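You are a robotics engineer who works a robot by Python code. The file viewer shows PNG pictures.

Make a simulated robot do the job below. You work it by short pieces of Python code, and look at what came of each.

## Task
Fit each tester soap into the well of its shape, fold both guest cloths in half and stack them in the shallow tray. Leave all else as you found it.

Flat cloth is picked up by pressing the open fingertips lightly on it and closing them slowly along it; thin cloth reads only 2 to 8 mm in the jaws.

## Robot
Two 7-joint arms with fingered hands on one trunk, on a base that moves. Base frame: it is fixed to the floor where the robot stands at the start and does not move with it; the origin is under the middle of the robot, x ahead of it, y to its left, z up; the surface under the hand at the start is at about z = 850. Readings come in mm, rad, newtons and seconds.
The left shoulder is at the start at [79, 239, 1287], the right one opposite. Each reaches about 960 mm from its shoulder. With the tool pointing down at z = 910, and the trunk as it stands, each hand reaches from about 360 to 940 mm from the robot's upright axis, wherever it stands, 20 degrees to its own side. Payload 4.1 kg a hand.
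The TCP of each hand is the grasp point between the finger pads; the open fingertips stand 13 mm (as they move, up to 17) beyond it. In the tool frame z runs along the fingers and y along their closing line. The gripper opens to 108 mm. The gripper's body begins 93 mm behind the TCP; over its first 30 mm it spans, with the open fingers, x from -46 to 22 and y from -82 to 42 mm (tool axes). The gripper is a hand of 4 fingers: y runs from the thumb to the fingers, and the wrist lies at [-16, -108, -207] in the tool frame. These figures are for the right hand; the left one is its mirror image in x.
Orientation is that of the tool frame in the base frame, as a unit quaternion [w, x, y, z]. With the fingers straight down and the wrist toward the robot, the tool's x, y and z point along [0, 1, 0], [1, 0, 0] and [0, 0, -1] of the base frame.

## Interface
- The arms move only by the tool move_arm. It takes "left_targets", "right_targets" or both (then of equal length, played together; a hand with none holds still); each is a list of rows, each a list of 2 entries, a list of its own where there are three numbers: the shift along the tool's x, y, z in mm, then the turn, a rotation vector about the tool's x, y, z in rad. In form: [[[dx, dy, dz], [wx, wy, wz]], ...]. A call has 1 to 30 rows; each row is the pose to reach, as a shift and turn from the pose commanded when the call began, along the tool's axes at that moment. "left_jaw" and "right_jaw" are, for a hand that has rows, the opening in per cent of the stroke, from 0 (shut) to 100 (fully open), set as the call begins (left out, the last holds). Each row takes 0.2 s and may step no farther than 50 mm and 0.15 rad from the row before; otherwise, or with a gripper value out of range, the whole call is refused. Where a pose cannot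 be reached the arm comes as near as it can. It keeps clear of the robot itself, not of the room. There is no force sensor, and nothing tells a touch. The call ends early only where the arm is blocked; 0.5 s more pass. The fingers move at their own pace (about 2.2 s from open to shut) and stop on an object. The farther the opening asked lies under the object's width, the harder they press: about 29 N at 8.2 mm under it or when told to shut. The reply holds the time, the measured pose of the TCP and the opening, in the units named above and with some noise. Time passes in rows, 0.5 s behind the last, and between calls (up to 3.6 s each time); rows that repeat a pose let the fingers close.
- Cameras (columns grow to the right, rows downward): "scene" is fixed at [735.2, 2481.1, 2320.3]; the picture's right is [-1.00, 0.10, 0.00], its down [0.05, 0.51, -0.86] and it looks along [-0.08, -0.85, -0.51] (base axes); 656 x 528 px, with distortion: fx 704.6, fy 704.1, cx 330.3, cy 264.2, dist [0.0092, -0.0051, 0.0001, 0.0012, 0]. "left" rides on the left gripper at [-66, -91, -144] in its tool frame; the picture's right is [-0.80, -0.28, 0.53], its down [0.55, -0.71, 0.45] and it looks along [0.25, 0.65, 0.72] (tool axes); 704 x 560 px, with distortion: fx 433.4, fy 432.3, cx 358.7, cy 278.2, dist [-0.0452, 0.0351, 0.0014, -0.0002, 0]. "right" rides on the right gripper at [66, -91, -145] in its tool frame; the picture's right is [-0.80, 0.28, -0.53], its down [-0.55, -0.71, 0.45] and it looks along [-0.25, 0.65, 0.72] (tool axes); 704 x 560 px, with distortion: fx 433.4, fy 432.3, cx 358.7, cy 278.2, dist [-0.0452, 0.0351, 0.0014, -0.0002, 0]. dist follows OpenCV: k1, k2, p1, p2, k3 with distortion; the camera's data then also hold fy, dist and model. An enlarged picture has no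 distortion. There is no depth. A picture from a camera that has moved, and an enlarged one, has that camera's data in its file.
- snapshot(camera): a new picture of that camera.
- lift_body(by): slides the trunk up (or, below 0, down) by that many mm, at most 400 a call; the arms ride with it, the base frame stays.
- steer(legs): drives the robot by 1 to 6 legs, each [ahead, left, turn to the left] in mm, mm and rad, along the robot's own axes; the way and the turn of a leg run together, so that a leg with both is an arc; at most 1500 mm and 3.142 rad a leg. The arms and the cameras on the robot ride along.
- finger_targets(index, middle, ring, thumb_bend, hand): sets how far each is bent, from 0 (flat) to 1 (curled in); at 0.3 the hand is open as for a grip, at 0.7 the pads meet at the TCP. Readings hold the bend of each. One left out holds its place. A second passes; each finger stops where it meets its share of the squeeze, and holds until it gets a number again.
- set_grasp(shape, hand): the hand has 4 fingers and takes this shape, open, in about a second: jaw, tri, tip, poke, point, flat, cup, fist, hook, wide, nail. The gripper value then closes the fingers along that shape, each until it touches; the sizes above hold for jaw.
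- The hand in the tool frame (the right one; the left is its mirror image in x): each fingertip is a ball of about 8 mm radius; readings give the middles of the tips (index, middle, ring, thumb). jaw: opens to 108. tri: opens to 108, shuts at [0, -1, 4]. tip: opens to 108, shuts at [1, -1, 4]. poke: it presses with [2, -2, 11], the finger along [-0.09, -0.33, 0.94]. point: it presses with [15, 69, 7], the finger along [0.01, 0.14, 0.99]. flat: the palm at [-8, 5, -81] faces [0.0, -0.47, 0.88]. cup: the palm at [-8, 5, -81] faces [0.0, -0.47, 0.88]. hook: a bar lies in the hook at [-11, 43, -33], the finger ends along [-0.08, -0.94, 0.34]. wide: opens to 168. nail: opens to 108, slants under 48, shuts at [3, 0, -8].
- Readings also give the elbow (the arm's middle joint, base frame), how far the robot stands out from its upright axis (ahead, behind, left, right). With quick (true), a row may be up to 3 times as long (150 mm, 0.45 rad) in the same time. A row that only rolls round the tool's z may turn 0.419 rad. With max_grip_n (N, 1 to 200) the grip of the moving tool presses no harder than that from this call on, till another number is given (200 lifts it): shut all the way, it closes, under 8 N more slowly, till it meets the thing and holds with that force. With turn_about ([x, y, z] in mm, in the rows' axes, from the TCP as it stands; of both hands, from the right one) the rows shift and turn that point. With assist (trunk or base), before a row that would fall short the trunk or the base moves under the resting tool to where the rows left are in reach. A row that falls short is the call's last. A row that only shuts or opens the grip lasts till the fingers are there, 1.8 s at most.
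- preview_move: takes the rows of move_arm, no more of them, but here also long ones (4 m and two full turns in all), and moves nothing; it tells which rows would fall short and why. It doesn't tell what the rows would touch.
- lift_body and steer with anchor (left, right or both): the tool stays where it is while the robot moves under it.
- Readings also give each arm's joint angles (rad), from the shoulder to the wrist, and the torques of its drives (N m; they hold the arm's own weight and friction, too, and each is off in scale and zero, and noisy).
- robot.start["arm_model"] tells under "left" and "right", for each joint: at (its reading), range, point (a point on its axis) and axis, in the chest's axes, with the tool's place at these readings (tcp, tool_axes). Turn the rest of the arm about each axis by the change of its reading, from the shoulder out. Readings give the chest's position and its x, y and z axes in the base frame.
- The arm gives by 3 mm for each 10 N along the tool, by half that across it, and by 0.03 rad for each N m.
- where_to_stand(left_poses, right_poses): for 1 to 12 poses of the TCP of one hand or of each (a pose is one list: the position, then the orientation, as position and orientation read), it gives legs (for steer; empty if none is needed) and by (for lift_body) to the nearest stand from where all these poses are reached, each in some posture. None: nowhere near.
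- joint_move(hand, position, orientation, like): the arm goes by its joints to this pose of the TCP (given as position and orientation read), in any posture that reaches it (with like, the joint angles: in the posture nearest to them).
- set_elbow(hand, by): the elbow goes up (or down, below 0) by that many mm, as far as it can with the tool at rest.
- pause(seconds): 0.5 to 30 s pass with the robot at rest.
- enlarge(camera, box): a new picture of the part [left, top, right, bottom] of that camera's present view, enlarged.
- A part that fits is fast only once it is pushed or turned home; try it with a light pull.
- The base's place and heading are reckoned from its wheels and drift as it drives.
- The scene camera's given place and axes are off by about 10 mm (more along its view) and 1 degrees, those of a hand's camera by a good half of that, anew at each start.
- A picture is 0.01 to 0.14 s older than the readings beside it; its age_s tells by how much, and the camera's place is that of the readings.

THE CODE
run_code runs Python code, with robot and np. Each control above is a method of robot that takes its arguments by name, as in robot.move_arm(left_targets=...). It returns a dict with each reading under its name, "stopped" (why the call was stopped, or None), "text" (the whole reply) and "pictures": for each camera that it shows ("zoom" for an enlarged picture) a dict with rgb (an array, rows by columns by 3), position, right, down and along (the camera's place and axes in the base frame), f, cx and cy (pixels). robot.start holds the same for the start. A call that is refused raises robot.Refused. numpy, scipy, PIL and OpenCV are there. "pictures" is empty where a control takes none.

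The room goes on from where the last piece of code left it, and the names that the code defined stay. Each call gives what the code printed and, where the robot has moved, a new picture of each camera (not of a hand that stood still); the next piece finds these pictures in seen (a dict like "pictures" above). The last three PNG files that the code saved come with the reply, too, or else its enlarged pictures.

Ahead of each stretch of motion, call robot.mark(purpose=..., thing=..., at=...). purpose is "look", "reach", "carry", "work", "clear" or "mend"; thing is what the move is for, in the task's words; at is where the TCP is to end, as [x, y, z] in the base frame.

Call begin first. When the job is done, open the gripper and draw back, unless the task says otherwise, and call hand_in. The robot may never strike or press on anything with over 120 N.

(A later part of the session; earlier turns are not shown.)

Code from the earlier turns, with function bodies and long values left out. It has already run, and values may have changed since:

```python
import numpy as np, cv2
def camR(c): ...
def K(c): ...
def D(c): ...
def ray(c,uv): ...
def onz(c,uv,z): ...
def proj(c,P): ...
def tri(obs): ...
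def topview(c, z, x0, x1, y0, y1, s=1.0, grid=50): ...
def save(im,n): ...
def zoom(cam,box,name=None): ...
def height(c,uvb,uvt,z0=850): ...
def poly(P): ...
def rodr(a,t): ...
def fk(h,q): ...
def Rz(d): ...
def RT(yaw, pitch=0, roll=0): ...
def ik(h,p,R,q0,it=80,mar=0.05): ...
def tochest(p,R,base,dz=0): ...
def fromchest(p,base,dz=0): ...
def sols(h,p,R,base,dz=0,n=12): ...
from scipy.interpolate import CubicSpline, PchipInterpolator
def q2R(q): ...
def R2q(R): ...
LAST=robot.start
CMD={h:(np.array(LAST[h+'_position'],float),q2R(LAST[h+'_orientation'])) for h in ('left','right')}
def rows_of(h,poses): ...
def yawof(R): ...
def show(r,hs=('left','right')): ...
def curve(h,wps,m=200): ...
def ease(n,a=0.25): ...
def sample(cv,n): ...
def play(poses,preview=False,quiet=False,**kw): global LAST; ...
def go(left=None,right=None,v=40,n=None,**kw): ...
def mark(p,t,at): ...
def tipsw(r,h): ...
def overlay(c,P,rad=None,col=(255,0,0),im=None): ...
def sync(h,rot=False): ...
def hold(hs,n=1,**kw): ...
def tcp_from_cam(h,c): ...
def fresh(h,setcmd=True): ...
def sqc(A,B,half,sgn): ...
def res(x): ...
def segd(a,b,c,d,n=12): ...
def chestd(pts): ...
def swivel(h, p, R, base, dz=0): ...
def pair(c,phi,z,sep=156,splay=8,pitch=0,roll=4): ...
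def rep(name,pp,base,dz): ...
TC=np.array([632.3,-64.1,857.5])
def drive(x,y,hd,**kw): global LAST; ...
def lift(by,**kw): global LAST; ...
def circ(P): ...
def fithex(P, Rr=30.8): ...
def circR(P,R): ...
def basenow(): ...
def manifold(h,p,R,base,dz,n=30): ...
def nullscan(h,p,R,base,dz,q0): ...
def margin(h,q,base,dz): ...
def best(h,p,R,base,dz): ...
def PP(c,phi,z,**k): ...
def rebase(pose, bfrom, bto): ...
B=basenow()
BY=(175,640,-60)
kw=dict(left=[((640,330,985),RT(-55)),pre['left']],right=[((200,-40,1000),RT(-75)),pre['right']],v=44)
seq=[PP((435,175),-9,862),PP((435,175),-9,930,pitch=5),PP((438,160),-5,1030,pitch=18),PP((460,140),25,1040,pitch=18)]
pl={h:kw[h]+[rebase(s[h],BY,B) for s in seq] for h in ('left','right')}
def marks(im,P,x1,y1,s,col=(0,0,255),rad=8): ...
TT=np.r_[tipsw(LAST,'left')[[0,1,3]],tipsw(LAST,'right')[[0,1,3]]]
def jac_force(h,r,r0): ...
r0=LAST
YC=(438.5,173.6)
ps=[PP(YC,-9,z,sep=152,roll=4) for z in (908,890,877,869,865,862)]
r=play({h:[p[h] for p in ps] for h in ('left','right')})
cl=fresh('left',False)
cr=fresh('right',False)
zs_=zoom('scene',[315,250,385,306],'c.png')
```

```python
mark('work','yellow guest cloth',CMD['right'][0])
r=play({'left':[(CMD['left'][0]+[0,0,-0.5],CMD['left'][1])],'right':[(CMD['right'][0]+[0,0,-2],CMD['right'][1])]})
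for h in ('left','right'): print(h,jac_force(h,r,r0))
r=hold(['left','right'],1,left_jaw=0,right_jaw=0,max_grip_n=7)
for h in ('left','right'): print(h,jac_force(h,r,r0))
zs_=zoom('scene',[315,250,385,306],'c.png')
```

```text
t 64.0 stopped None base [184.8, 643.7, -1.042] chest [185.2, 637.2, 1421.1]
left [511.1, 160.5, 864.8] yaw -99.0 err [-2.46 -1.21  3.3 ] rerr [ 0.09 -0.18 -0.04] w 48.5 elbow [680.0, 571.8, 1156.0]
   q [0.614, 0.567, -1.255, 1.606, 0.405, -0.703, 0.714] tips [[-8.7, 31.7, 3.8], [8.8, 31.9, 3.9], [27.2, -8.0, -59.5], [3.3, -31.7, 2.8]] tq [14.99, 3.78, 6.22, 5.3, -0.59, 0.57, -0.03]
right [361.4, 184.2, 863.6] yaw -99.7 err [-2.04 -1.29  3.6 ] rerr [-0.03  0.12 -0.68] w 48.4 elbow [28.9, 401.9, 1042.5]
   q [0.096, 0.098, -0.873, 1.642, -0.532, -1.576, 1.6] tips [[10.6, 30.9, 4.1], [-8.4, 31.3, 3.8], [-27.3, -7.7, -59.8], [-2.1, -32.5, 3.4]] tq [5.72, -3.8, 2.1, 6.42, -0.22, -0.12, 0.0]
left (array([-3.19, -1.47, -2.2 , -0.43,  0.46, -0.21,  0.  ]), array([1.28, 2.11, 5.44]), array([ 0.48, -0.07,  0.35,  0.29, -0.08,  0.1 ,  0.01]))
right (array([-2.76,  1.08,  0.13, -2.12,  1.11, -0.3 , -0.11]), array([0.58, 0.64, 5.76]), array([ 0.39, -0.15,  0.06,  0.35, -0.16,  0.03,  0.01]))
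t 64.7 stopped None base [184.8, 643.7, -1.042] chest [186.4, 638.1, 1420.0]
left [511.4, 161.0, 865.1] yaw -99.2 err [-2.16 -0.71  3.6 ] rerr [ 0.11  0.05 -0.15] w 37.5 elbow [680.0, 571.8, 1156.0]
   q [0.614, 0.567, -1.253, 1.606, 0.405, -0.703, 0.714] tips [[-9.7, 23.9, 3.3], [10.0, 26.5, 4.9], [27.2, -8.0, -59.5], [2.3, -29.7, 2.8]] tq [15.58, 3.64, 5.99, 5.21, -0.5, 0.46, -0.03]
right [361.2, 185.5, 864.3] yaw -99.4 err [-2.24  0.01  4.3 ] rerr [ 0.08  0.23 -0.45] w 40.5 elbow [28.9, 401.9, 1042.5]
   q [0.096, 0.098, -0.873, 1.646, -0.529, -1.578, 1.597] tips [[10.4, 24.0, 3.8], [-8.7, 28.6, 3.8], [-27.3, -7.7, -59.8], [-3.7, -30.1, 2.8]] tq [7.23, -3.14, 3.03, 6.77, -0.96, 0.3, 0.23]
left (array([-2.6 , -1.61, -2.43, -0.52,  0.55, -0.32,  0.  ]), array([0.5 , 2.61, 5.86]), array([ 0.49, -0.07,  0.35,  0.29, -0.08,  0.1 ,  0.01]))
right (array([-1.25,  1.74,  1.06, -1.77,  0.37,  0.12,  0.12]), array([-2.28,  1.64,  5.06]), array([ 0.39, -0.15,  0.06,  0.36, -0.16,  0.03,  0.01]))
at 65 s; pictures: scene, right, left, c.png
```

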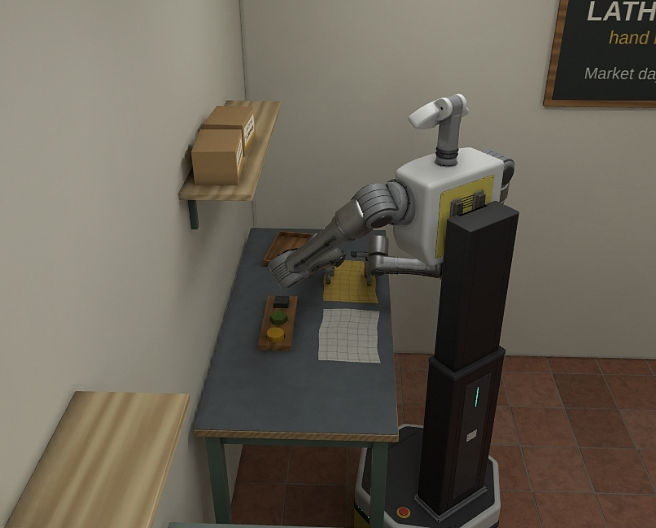

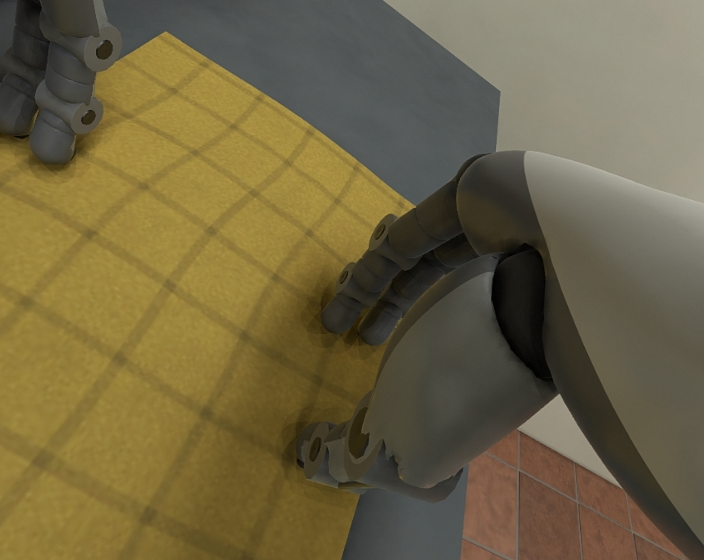

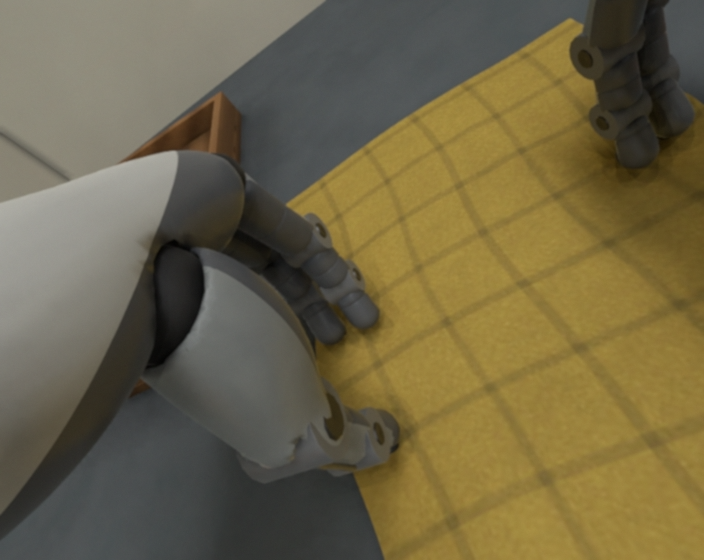

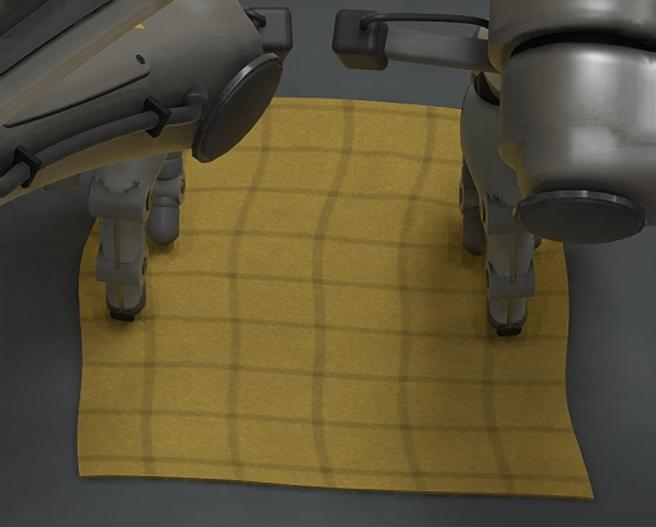

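```python
r=hold(['left','right'],1,left_jaw=17,right_jaw=17,max_grip_n=30)
for h in ('left','right'): print(h,jac_force(h,r,r0))
zs_=zoom('scene',[315,250,385,306],'c.png')
```

```text
t 68.9 stopped None base [184.8, 643.7, -1.042] chest [186.3, 637.0, 1420.7]
left [510.6, 160.9, 864.4] yaw -99.2 err [-2.96 -0.81  2.9 ] rerr [ 0.11  0.05 -0.15] w 21.9 elbow [681.3, 574.3, 1157.0]
   q [0.613, 0.567, -1.253, 1.607, 0.403, -0.703, 0.716] tips [[-8.9, 17.0, 3.7], [10.2, 20.7, 4.7], [27.2, -7.0, -60.7], [-0.5, -16.4, 3.1]] tq [16.08, 5.36, 6.45, 5.26, -0.71, 0.29, -0.08]
right [361.1, 184.7, 863.6] yaw -99.6 err [-2.34 -0.79  3.6 ] rerr [-0.15  0.13 -0.57] w 19.9 elbow [26.4, 405.4, 1041.8]
   q [0.096, 0.098, -0.874, 1.642, -0.534, -1.576, 1.602] tips [[8.8, 16.9, 2.3], [-9.4, 16.9, 3.9], [-26.5, -7.7, -59.2], [-0.1, -14.5, 2.8]] tq [6.56, -3.46, 2.11, 7.04, -0.43, -0.03, 0.18]
left (array([-2.1 ,  0.11, -1.97, -0.47,  0.34, -0.49, -0.05]), array([ 1.97, -0.4 ,  2.6 ]), array([ 0.49, -0.07,  0.35,  0.29, -0.08,  0.1 ,  0.01]))
right (array([-1.92,  1.42,  0.14, -1.5 ,  0.9 , -0.21,  0.07]), array([0.2 , 1.09, 4.22]), array([ 0.39, -0.15,  0.06,  0.35, -0.16,  0.03,  0.01]))
at 69 s; pictures: scene, right, left, c.png
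```

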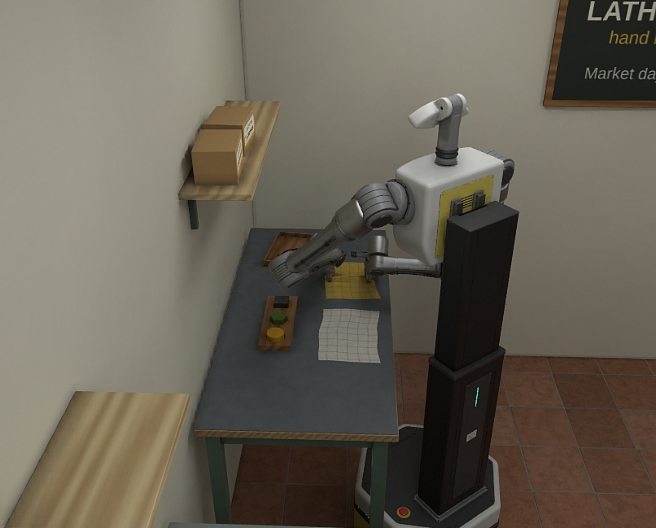

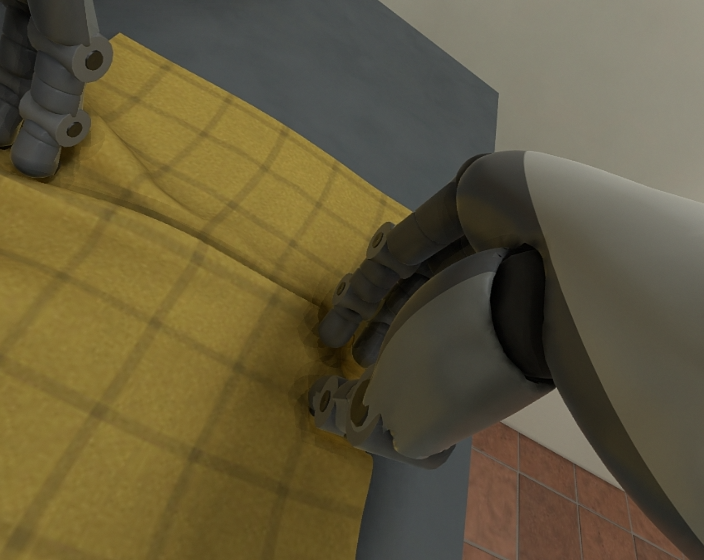

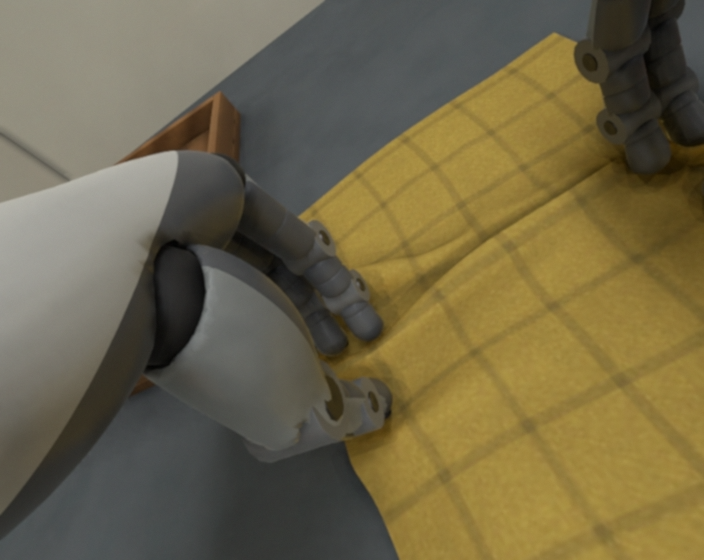

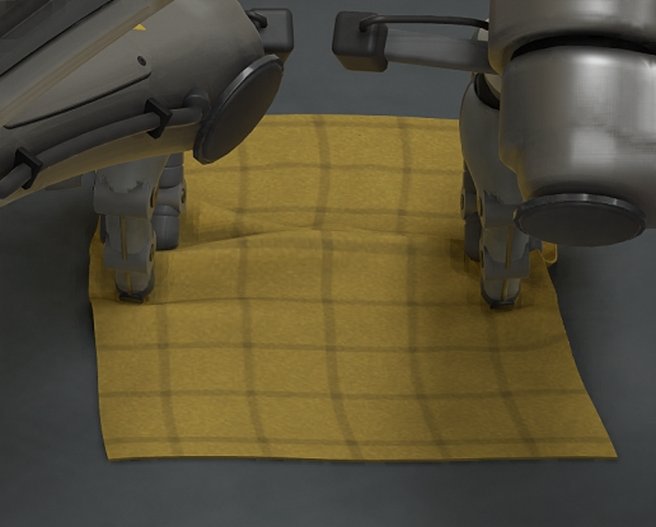

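```python
r=hold(['left','right'],1,left_jaw=0,right_jaw=0)
for h in ('left','right'): print(h,jac_force(h,r,r0))
za=zoom('left',[270,230,500,450],'a.png'); zb_=zoom('right',[220,230,450,450],'b.png'); zs_=zoom('scene',[315,250,385,306],'c.png')
```

```text
t 70.4 stopped None base [184.8, 643.7, -1.042] chest [186.1, 636.6, 1420.8]
left [510.7, 159.0, 865.4] yaw -99.1 err [-2.86 -2.71  3.9 ] rerr [-0.12  0.07 -0.15] w 0.1 elbow [681.3, 574.3, 1157.0]
   q [0.613, 0.567, -1.251, 1.607, 0.401, -0.702, 0.716] tips [[-9.6, 6.6, 4.8], [10.3, 10.9, 4.8], [27.4, -7.0, -58.9], [-1.8, -8.7, 4.2]] tq [13.73, 5.06, 5.19, 4.57, -0.28, -0.1, -0.08]
right [361.1, 184.3, 865.0] yaw -99.6 err [-2.34 -1.19  5.  ] rerr [-0.15  0.13 -0.57] w 4.8 elbow [29.0, 401.9, 1043.4]
   q [0.098, 0.098, -0.873, 1.642, -0.534, -1.576, 1.6] tips [[10.1, 8.0, 5.7], [-9.1, 13.0, 4.4], [-26.5, -7.7, -59.2], [-0.2, -13.3, 4.8]] tq [5.09, -3.68, 0.87, 6.16, 0.33, 0.0, 0.1]
left (array([-4.45, -0.19, -3.23, -1.16,  0.77, -0.88, -0.05]), array([2.81, 0.03, 6.2 ]), array([ 0.49, -0.07,  0.35,  0.29, -0.08,  0.1 ,  0.01]))
right (array([-3.39,  1.2 , -1.1 , -2.38,  1.66, -0.18, -0.01]), array([ 1.4 , -0.32,  7.13]), array([ 0.39, -0.15,  0.06,  0.35, -0.16,  0.03,  0.01]))
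at 71 s; pictures: scene, right, left, a.png, b.png, c.png
```

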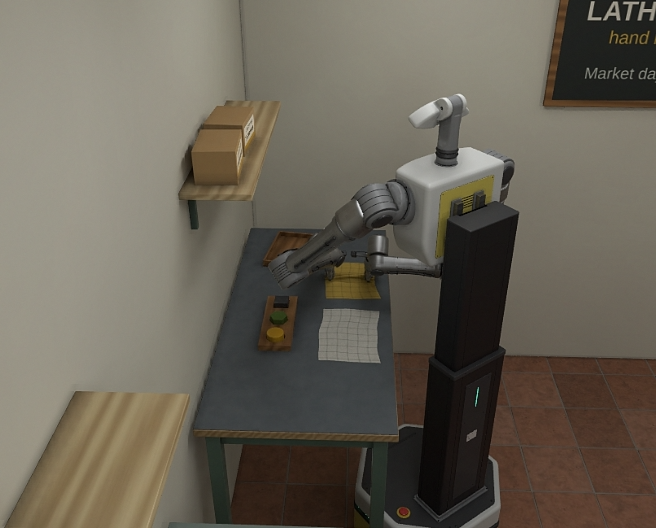

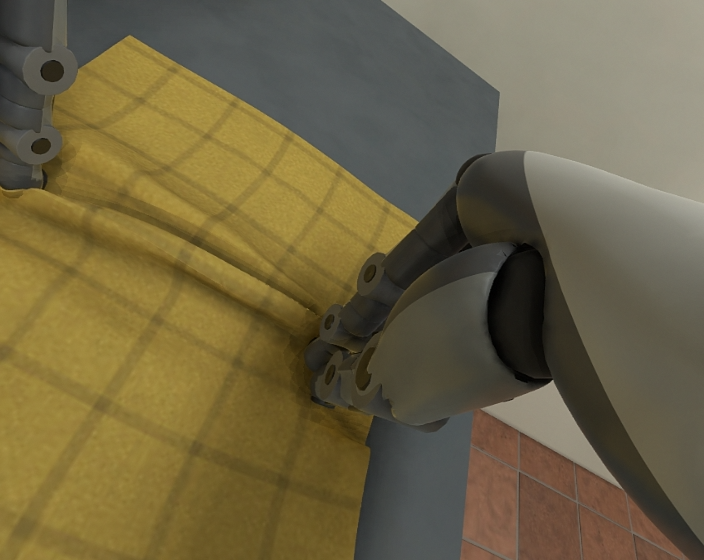

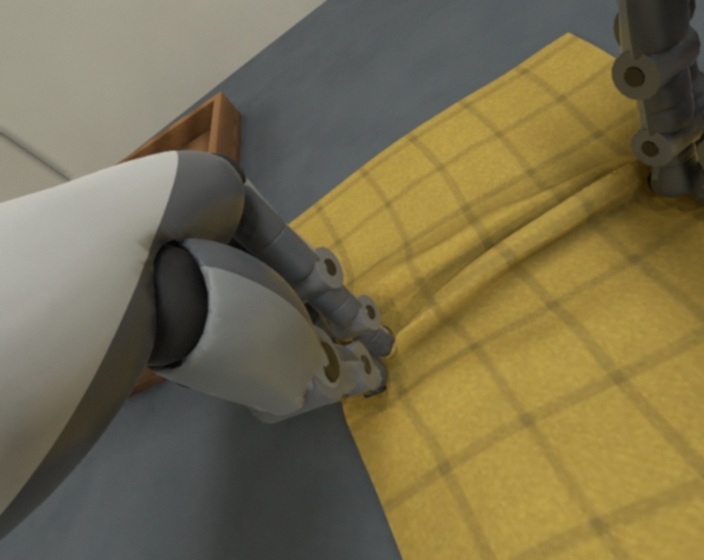

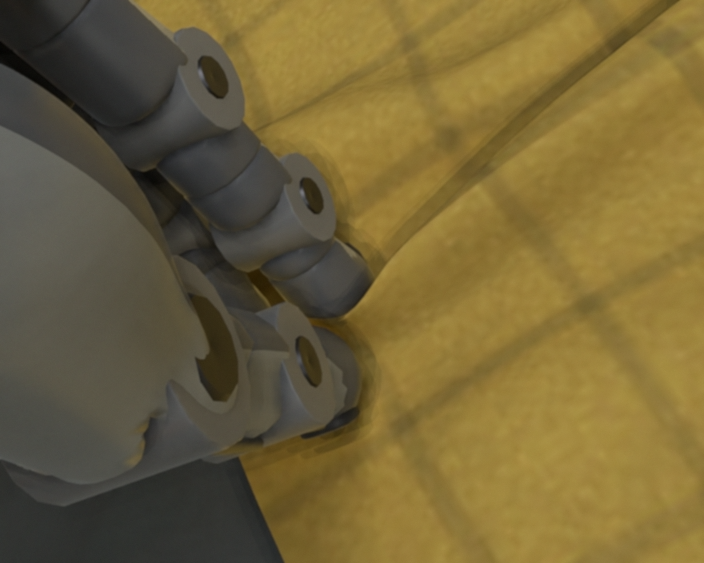

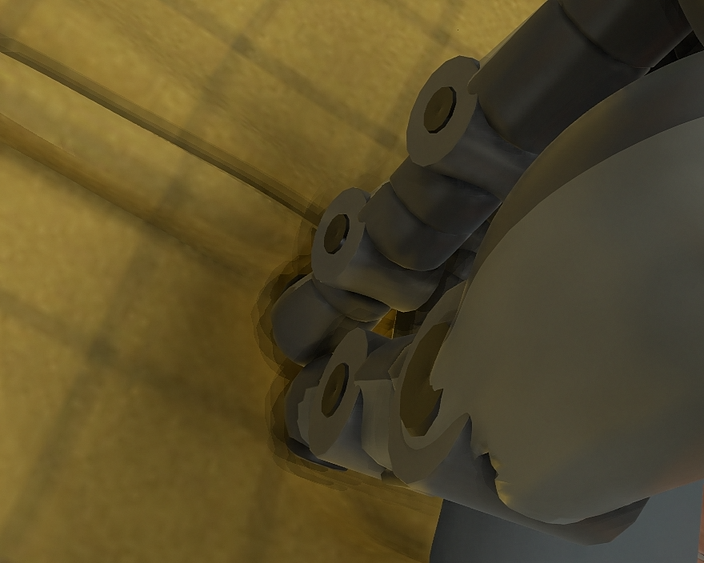

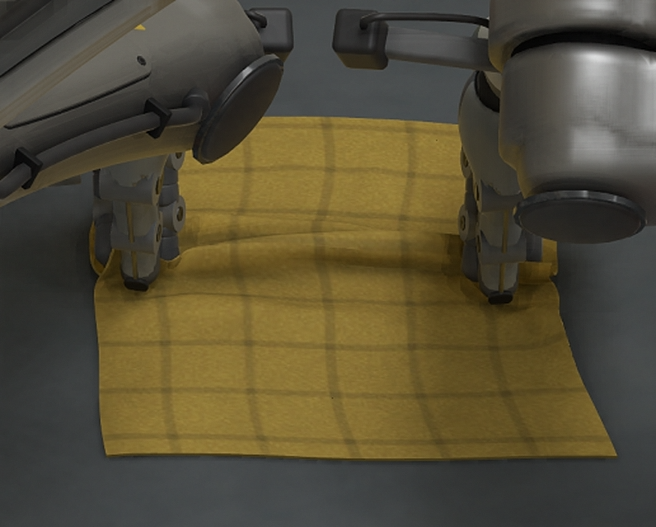

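```python
ps=[PP(YC,-9,z,sep=152,roll=4) for z in (868,877,888,898)]
r=play({h:[p[h] for p in ps] for h in ('left','right')})
za=zoom('left',[270,230,500,450],'a.png'); zb_=zoom('right',[220,230,450,450],'b.png'); zs_=zoom('scene',[315,250,385,306],'c.png')
```

```text
t 74.1 stopped None base [184.8, 643.7, -1.042] chest [187.2, 635.4, 1420.4]
left [511.4, 162.0, 897.9] yaw -99.5 err [-2.16  0.29 -0.1 ] rerr [ 0.1   0.05 -0.5 ] w 0.1 elbow [697.5, 573.5, 1170.9]
   q [0.641, 0.611, -1.239, 1.712, 0.436, -0.771, 0.724] tips [[-12.0, 5.0, 4.8], [9.8, 3.8, 1.9], [27.3, -4.2, -70.7], [-1.8, -5.3, 3.5]] tq [17.41, 5.16, 8.27, 6.12, -1.12, 0.73, -0.01]
right [361.9, 184.3, 898.2] yaw -99.4 err [-1.54 -1.19  0.2 ] rerr [ 0.2   0.22 -0.44] w 0.0 elbow [34.3, 401.6, 1043.2]
   q [0.099, 0.086, -0.855, 1.737, -0.538, -1.658, 1.531] tips [[11.3, 3.2, 4.6], [-9.9, 4.4, 0.1], [-28.6, -4.9, -71.9], [3.3, -1.0, 2.4]] tq [8.52, -4.05, 2.38, 8.96, -1.45, 0.07, 0.18]
at 74 s; pictures: scene, right, left, a.png, b.png, c.png
```

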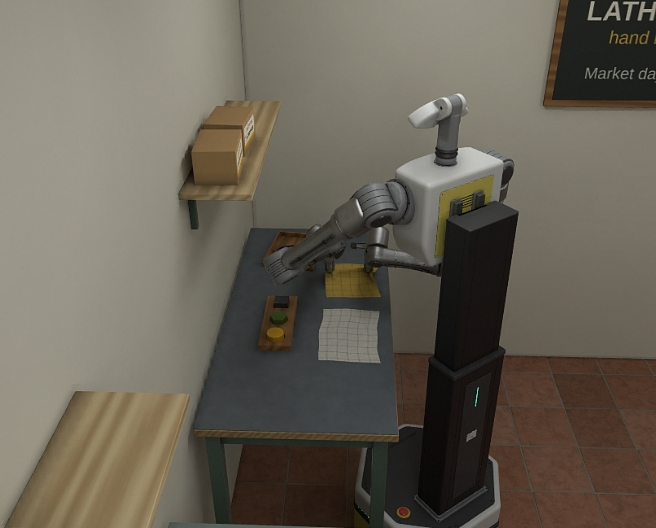

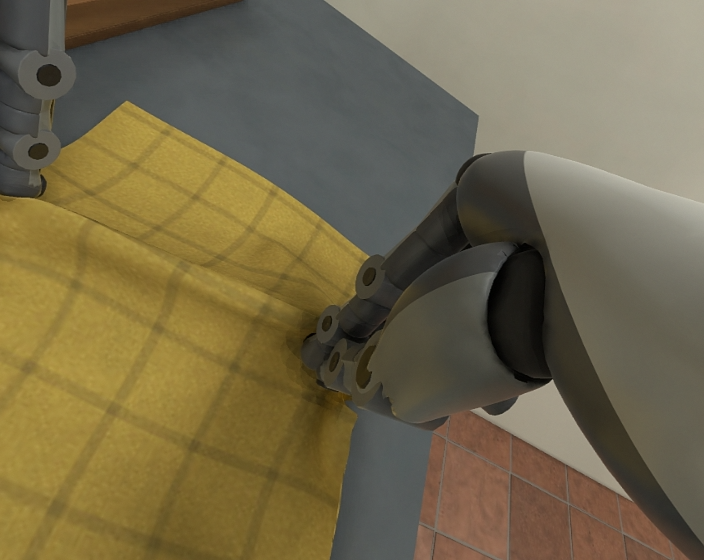

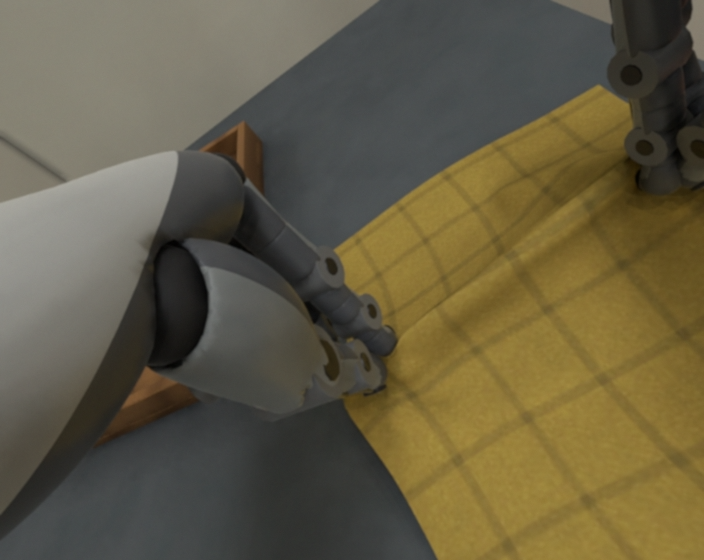

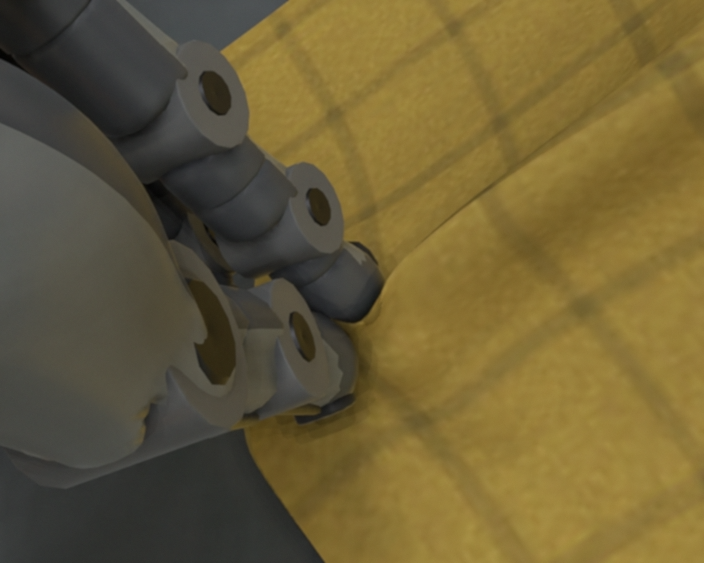

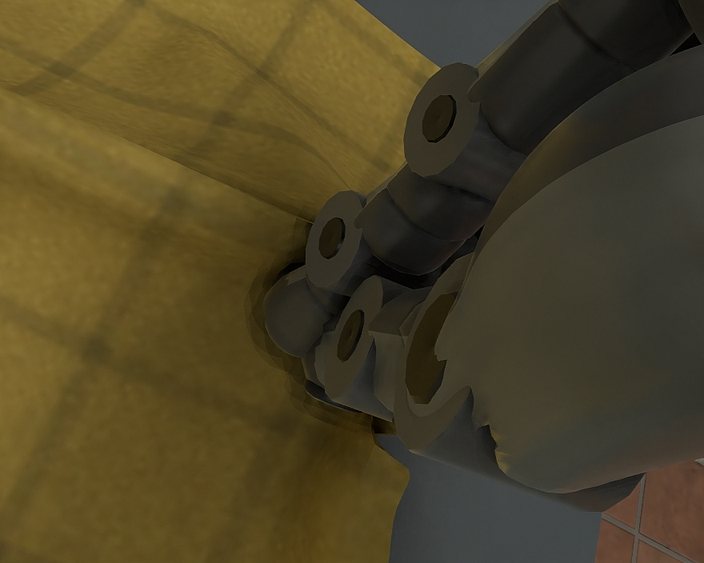

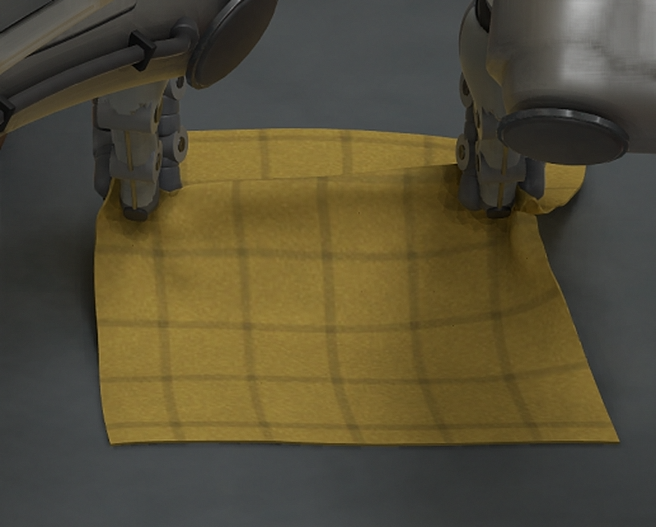

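```python
def pairpath(keys,n,**k):
    # keys: (cx,cy,z,phi,pitch); smooth path of the rigid pair
    A=np.array(keys,float); d=np.maximum(np.linalg.norm(np.diff(A[:,:3],axis=0),axis=1),np.abs(np.diff(A[:,3]))*np.pi/180*300); s=np.r_[0,np.cumsum(d)]
    U=PchipInterpolator(s,A)(ease(n)*s[-1])
    ps=[PP(u[:2],u[3],u[2],pitch=u[4],**k) for u in U]
    return {h:[p[h] for p in ps] for h in ('left','right')}
G=dict(sep=152,roll=4)
pl=pairpath([(*YC,898,-9,1),(*YC,970,-8,3),(442,174,1030,5,5),(450,178,1050,33,3)],16,**G)
r=play(pl,preview=True)
if 'every row is in reach' in r['text']:
    r=play(pl)
    zs_=zoom('scene',[305,195,405,305],'c.png')
```

```text
every row is in reach
left fingertips at the last pose, as now bent (base frame): [[505.0, 208.0, 1045.0], [523.0, 221.0, 1047.0], [535.0, 244.0, 1118.0], [508.0, 222.0, 1045.0]]
right fingertips at the last pose, as now bent (base frame): [[397.0, 139.0, 1046.0], [380.0, 127.0, 1050.0], [354.0, 125.0, 1119.0], [389.0, 137.0, 1049.0]]
t 78.6 stopped None base [184.8, 643.7, -1.042] chest [187.2, 635.4, 1420.9]
left [512.3, 218.9, 1048.7] yaw -57.3 err [-1.44 -0.49 -1.3 ] rerr [-0.04  0.09 -0.35] w 0.1 elbow [673.6, 588.2, 1143.8]
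   q [0.552, 0.559, -1.068, 2.199, 0.084, -1.662, 1.374] tips [[-12.0, 5.0, 4.8], [9.8, 3.8, 1.9], [27.3, -4.2, -70.7], [-1.8, -5.3, 3.5]] tq [14.85, 4.22, 7.04, 6.61, -1.49, 0.29, -0.04]
right [384.8, 136.3, 1049.6] yaw -57.4 err [-1.46 -0.31 -0.4 ] rerr [-0.1   0.07 -0.45] w 0.0 elbow [11.3, 285.8, 1076.6]
   q [0.321, 0.314, -0.752, 2.161, -0.035, -1.639, 0.888] tips [[12.3, 3.9, 5.0], [-11.5, -1.6, -2.6], [-28.6, -4.9, -71.9], [3.2, 1.3, 2.3]] tq [11.79, 0.41, 5.53, 7.92, -1.26, 0.46, 0.19]
at 79 s; pictures: scene, right, left, c.png
```

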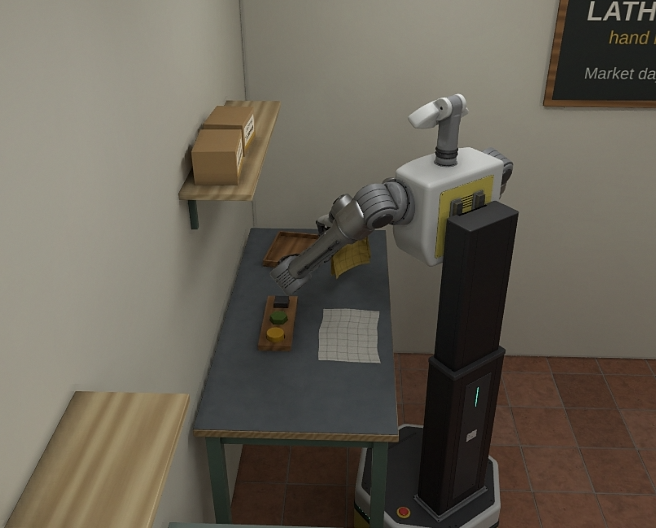

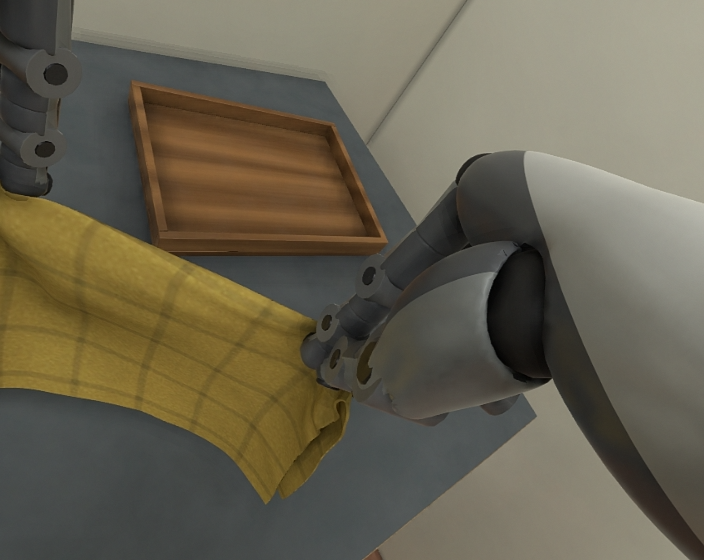

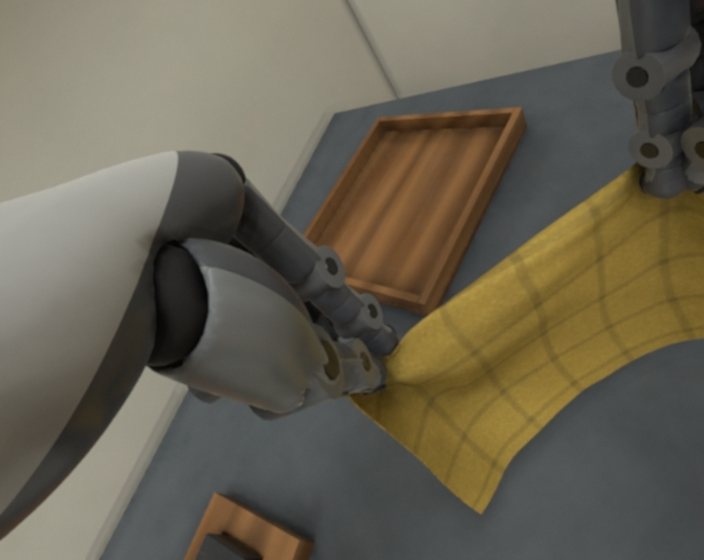

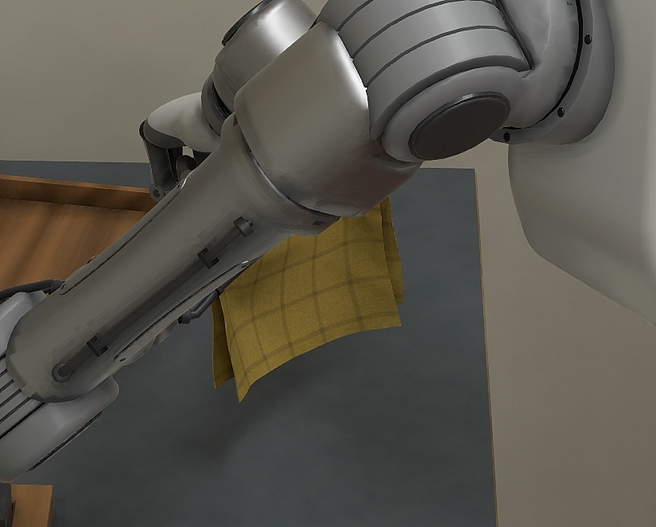

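```python
cl=seen['left']; cr=seen['right']
zs2=dict(zs_); zs2['position']=zs_['position']+np.array([0,3,0])
print('near L',tri([(zs2,(240,402)),(cl,(482,514))]))
print('near R',tri([(zs2,(401,326)),(cr,(268,503))]))
print('far R',tri([(zs2,(404,303)),(cr,(283,498))]))
print('near mid',tri([(zs2,(326,340)),(cl,(579,391))]), tri([(cr,(141,411)),(cl,(579,391))]))
for z in (880,890,900): print(onz(zs2,[(215,388)],z))
poly(onz(cl,[(377,116),(522,106),(428,305)],877.5)); poly(onz(cr,[(131,81),(335,123),(388,241),(154,240)],877.5))
```

```text
near L (array([495.43, 255.15, 911.86]), [0.9210341305333676, 0.9210341305334347])
near R (array([351.09, 146.26, 907.81]), [0.06855346739866049, 0.06855346739878272])
far R (array([349.51, 145.05, 928.77]), [0.5019334844156196, 0.5019334844156225])
near mid (array([430.9 , 186.24, 926.87]), [13.081198360936549, 13.081198360936629]) (array([441.29, 182.18, 915.79]), [4.964378534491082, 4.964378534491179])
[[507.06 182.36 880.  ]]
[[508.65 198.34 890.  ]]
[[510.23 214.32 900.  ]]
[[ 702.53 -212.52  877.5 ]
 [ 503.17 -150.65  877.5 ]
 [ 572.56   94.58  877.5 ]] 
 c [592.75 -89.53 877.5 ] len [208.74 254.86 333.47] ang [162.76  74.2  -67.06]
[[ 761.7    44.41  877.5 ]
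 [ 684.98 -194.61  877.5 ]
 [ 496.19 -135.3   877.5 ]
 [ 570.92  109.05  877.5 ]] 
 c [628.44 -44.11 877.5 ] len [251.03 197.89 255.52 201.43] ang [-107.8   162.56   72.99  -18.72]
at 79 s; pictures: none, as the robot has not moved
```

```python
mark('carry','yellow guest cloth',(TC[0]+45,TC[1]-15,885))
BT=(50,152,-20)
r=drive(*BT)
zs_=zoom('scene',[270,185,370,285],'c.png')
```

```text
leg [ 215.88 -473.28] 0.6929341496011341
t 82.3 stopped None base [54.9, 142.2, -0.338] chest [58.8, 144.9, 1420.4]
left [578.2, 40.4, 1048.9] yaw -16.7 err [0. 0. 0.] rerr [-0.13  0.14 -0.  ] w 0.1 elbow [460.9, 427.5, 1144.2]
   q [0.55, 0.559, -1.068, 2.201, 0.084, -1.662, 1.374] tips [[-12.0, 5.0, 4.8], [9.8, 3.8, 1.9], [27.3, -4.2, -70.7], [-1.8, -5.3, 3.5]] tq [14.55, 3.92, 6.87, 6.95, -1.54, 0.18, -0.03]
right [534.1, -104.6, 1050.8] yaw -16.9 err [0. 0. 0.] rerr [-0.04 -0.09 -0.21] w 0.0 elbow [157.1, -233.7, 1078.3]
   q [0.323, 0.314, -0.752, 2.161, -0.035, -1.641, 0.888] tips [[12.3, 3.9, 5.0], [-11.5, -1.6, -2.6], [-28.6, -4.9, -71.9], [3.2, 1.3, 2.3]] tq [11.36, 0.88, 5.22, 8.04, -1.34, 0.4, 0.09]
at 82 s; pictures: scene, right, left, c.png
```

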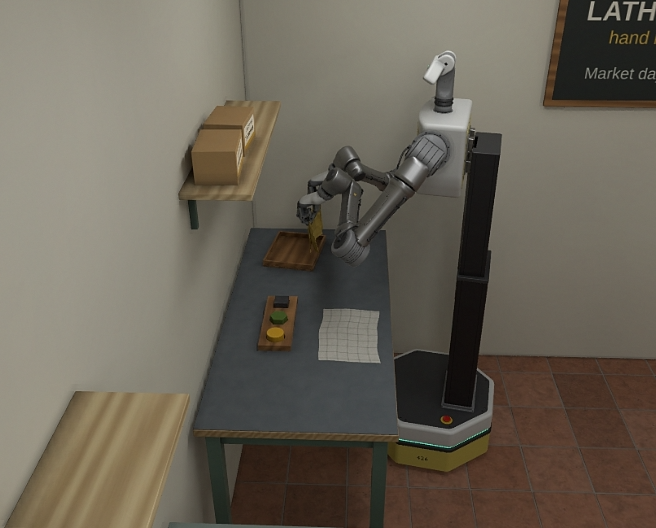

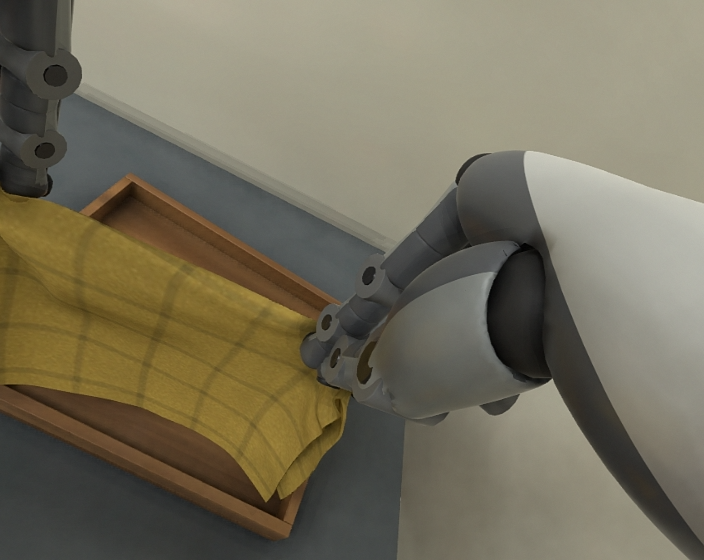

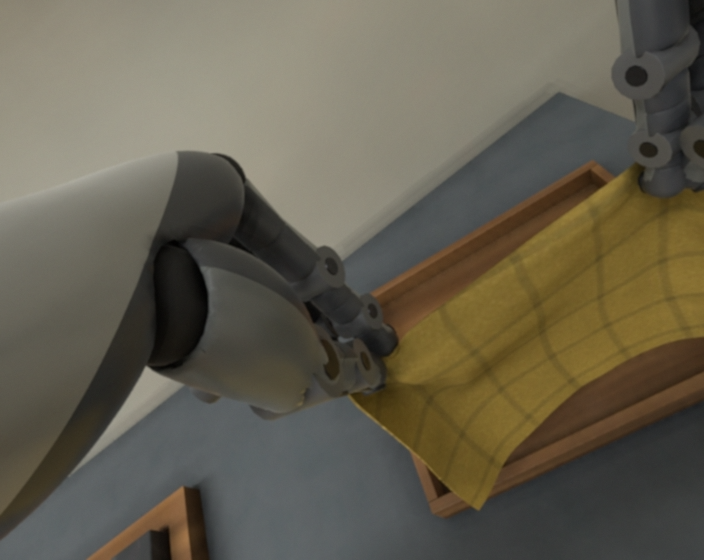

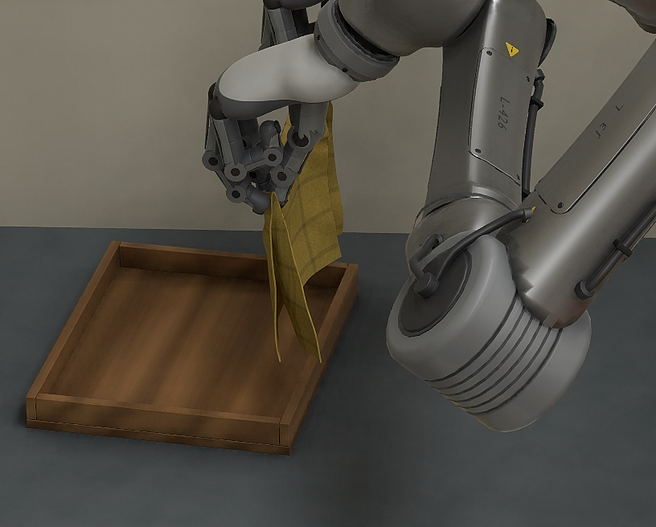

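```python
cl=fresh('left'); cr=fresh('right')
print('L'); poly(onz(cl,[(593,160),(433,505)],877.5)); print(onz(cl,[(441,516)],850))
print('R'); poly(onz(cr,[(131,174),(292,527)],877.5)); print(onz(cr,[(283,539)],850))
print('S'); TS=onz(zs_,[(26,397),(112,241),(359,264),(289,424)],877.5); poly(TS)
zs2=dict(zs_)
print('near L',tri([(zs2,(320,363)),(cl,(479,511))]))
print('near R',tri([(zs2,(341,256)),(cr,(266,502))]))
print('far R',tri([(zs2,(343,233)),(cr,(281,499))]))
print('far L',onz(zs2,[(279,362)],912))
za=zoom('scene',[295,195,345,260]); save(overlay(za,np.r_[tipsw(LAST,'left'),tipsw(LAST,'right')],8),'a.png')
zb_=zoom('right',[200,330,400,520],'b.png')
```

```text
left now [ 576.5    41.25 1050.11] yaw -16.7 vs cmd [-1.7   0.85  1.21]
right now [ 533.77 -102.48 1050.43] yaw -16.7 vs cmd [-0.33  2.12 -0.37]
L
[[ 692.63 -213.77  877.5 ]
 [ 575.08   85.21  877.5 ]] 
 c [633.85 -64.28 877.5 ] len [321.25 321.25] ang [111.46 -68.54]
[[574.98  90.96 850.  ]]
R
[[ 756.96   34.97  877.5 ]
 [ 495.24 -147.08  877.5 ]] 
 c [626.1  -56.06 877.5 ] len [318.82 318.82] ang [-145.18   34.82]
[[ 490.57 -151.89  850.  ]]
S
[[ 769.87   30.32  877.5 ]
 [ 695.89 -214.87  877.5 ]
 [ 497.74 -156.    877.5 ]
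 [ 573.25   89.55  877.5 ]] 
 c [634.19 -62.75 877.5 ] len [256.11 206.71 256.89 205.35] ang [-106.79  163.45   72.91  -16.76]
near L (array([545.24,  57.38, 909.99]), [1.6819483686856802, 1.6819483686858763])
near R (array([ 510.06, -119.24,  903.73]), [5.5814267582554145, 5.5814267582554535])
far R (array([ 508.68, -121.76,  923.19]), [5.036871011813106, 5.036871011813178])
far L [[577.8   55.33 912.  ]]
at 83 s; pictures: a.png, b.png
```

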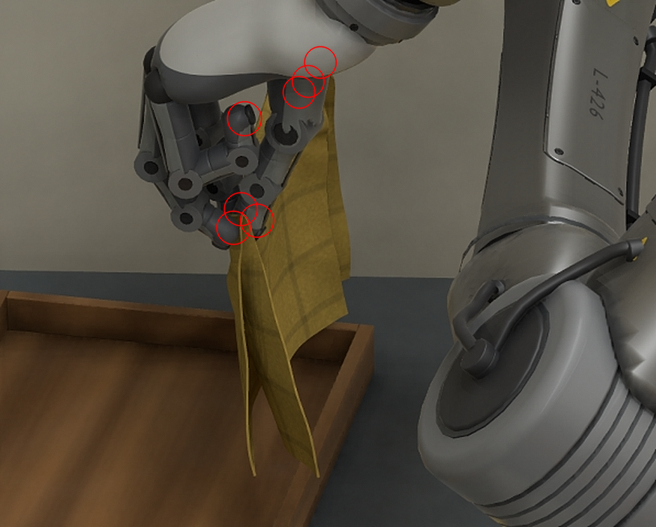

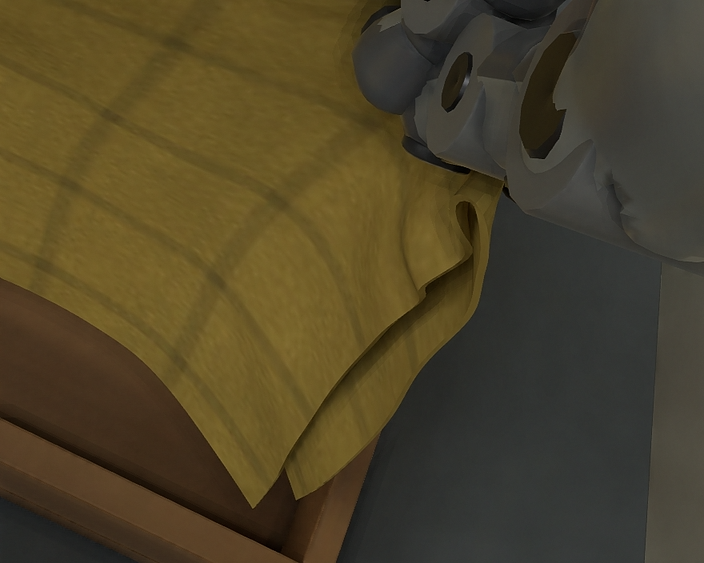

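```python
TCn=np.array([634,-63.]); th=np.radians(-16.8); tx=np.array([np.cos(th),np.sin(th)]); ty=np.array([-np.sin(th),np.cos(th)])
def tk(a,b,z,pitch,phi=73.2): return (*(TCn+a*tx+b*ty),z,phi,pitch)
def ab(p): d=np.array(p)[...,:2]-TCn; return np.stack([d@tx,d@ty],-1)
c0=(CMD['left'][0]+CMD['right'][0])/2; print(ab(c0))
pl=pairpath([(*c0,73.3,3),tk(-70,4,1021,2),tk(-65,3,1003,1),tk(-48,3,991,0),tk(-18,3,969,-2)],10,**G)
r=play(pl,preview=True)
if 'every row is in reach' in r['text']:
    r=play(pl)
    zs_=zoom('scene',[262,205,342,275],'c.png')
```

```text
[-84.86   8.2 ]
every row is in reach
left fingertips at the last pose, as now bent (base frame): [[641.0, 4.0, 964.0], [647.0, 26.0, 965.0], [647.0, 49.0, 1037.0], [635.0, 17.0, 964.0]]
right fingertips at the last pose, as now bent (base frame): [[603.0, -119.0, 965.0], [592.0, -141.0, 970.0], [584.0, -161.0, 1038.0], [598.0, -127.0, 967.0]]
t 85.4 stopped None base [54.9, 142.3, -0.338] chest [58.4, 145.2, 1420.5]
left [640.1, 16.6, 967.1] yaw -17.0 err [ 0.5  -1.23 -1.9 ] rerr [-0.15 -0.03 -0.19] w 0.1 elbow [468.6, 404.8, 1143.4]
   q [0.586, 0.508, -1.058, 1.847, 0.183, -1.395, 1.319] tips [[-12.0, 5.0, 4.8], [9.8, 3.8, 1.9], [27.3, -4.2, -70.7], [-1.8, -5.3, 3.5]] tq [16.61, 4.27, 7.53, 6.95, -1.53, 0.28, 0.02]
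right [595.8, -128.1, 968.8] yaw -16.9 err [ 0.13 -0.42 -0.2 ] rerr [ 0.04 -0.02 -0.06] w 0.0 elbow [181.2, -235.5, 1084.8]
   q [0.384, 0.29, -0.71, 1.81, 0.07, -1.41, 0.857] tips [[12.3, 3.9, 5.0], [-11.5, -1.6, -2.6], [-28.6, -4.9, -71.9], [3.2, 1.3, 2.3]] tq [14.15, 1.34, 5.74, 8.82, -1.31, 0.49, 0.19]
at 85 s; pictures: scene, right, left, c.png
```

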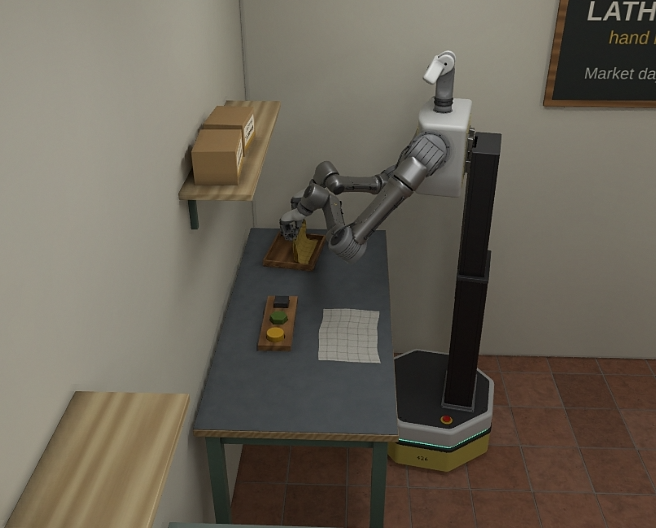

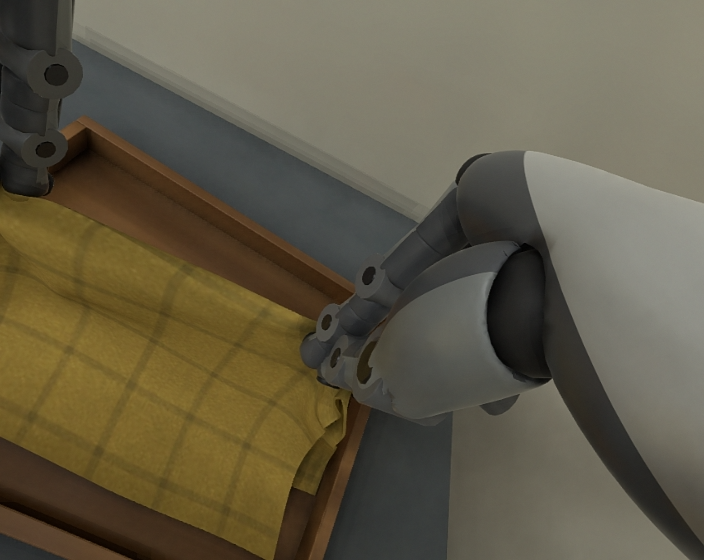

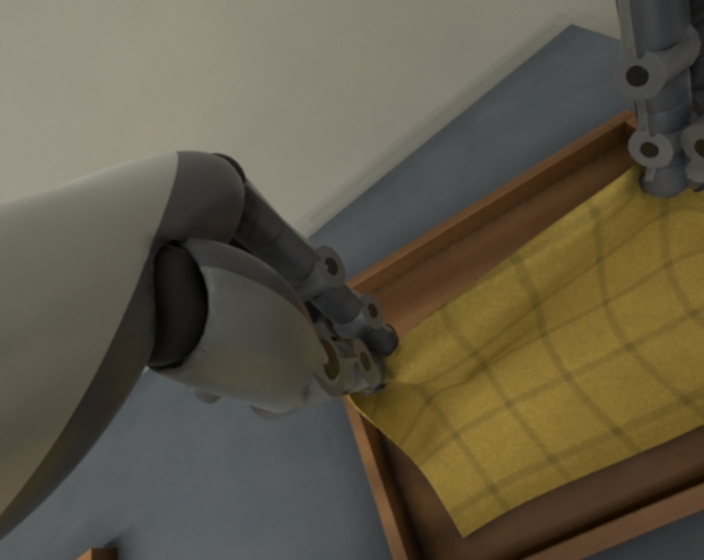

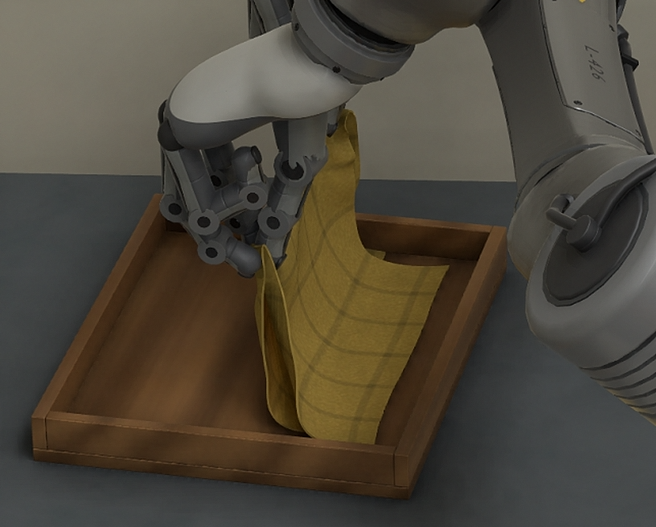

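```python
cl=seen['left']; cr=seen['right']
print('top R',ab(onz(zs_,[(449,265)],860)),ab(onz(cr,[(275,562)],860)),'bot R',ab(onz(zs_,[(384,251)],859)),ab(onz(cr,[(315,495)],859)))
print('top L',ab(onz(cl,[(464,537)],860)), 'edge',ab(onz(zs_,[(375,443),(390,395),(420,335)],860)))
za=zoom('scene',[285,232,320,268],'a.png')
zb_=zoom('right',[0,170,400,560],'b.png')
zc=zoom('left',[330,150,704,560],'c.png')
```

```text
top R [[ -73.61 -108.72]] [[ -84.3  -104.15]] bot R [[ -33.38 -119.36]] [[ -45.97 -113.28]]
top L [[-77.38  91.41]] edge [[-75.92  91.33]
 [-72.68  40.15]
 [-74.61 -27.29]]
at 85 s; pictures: a.png, b.png, c.png
```

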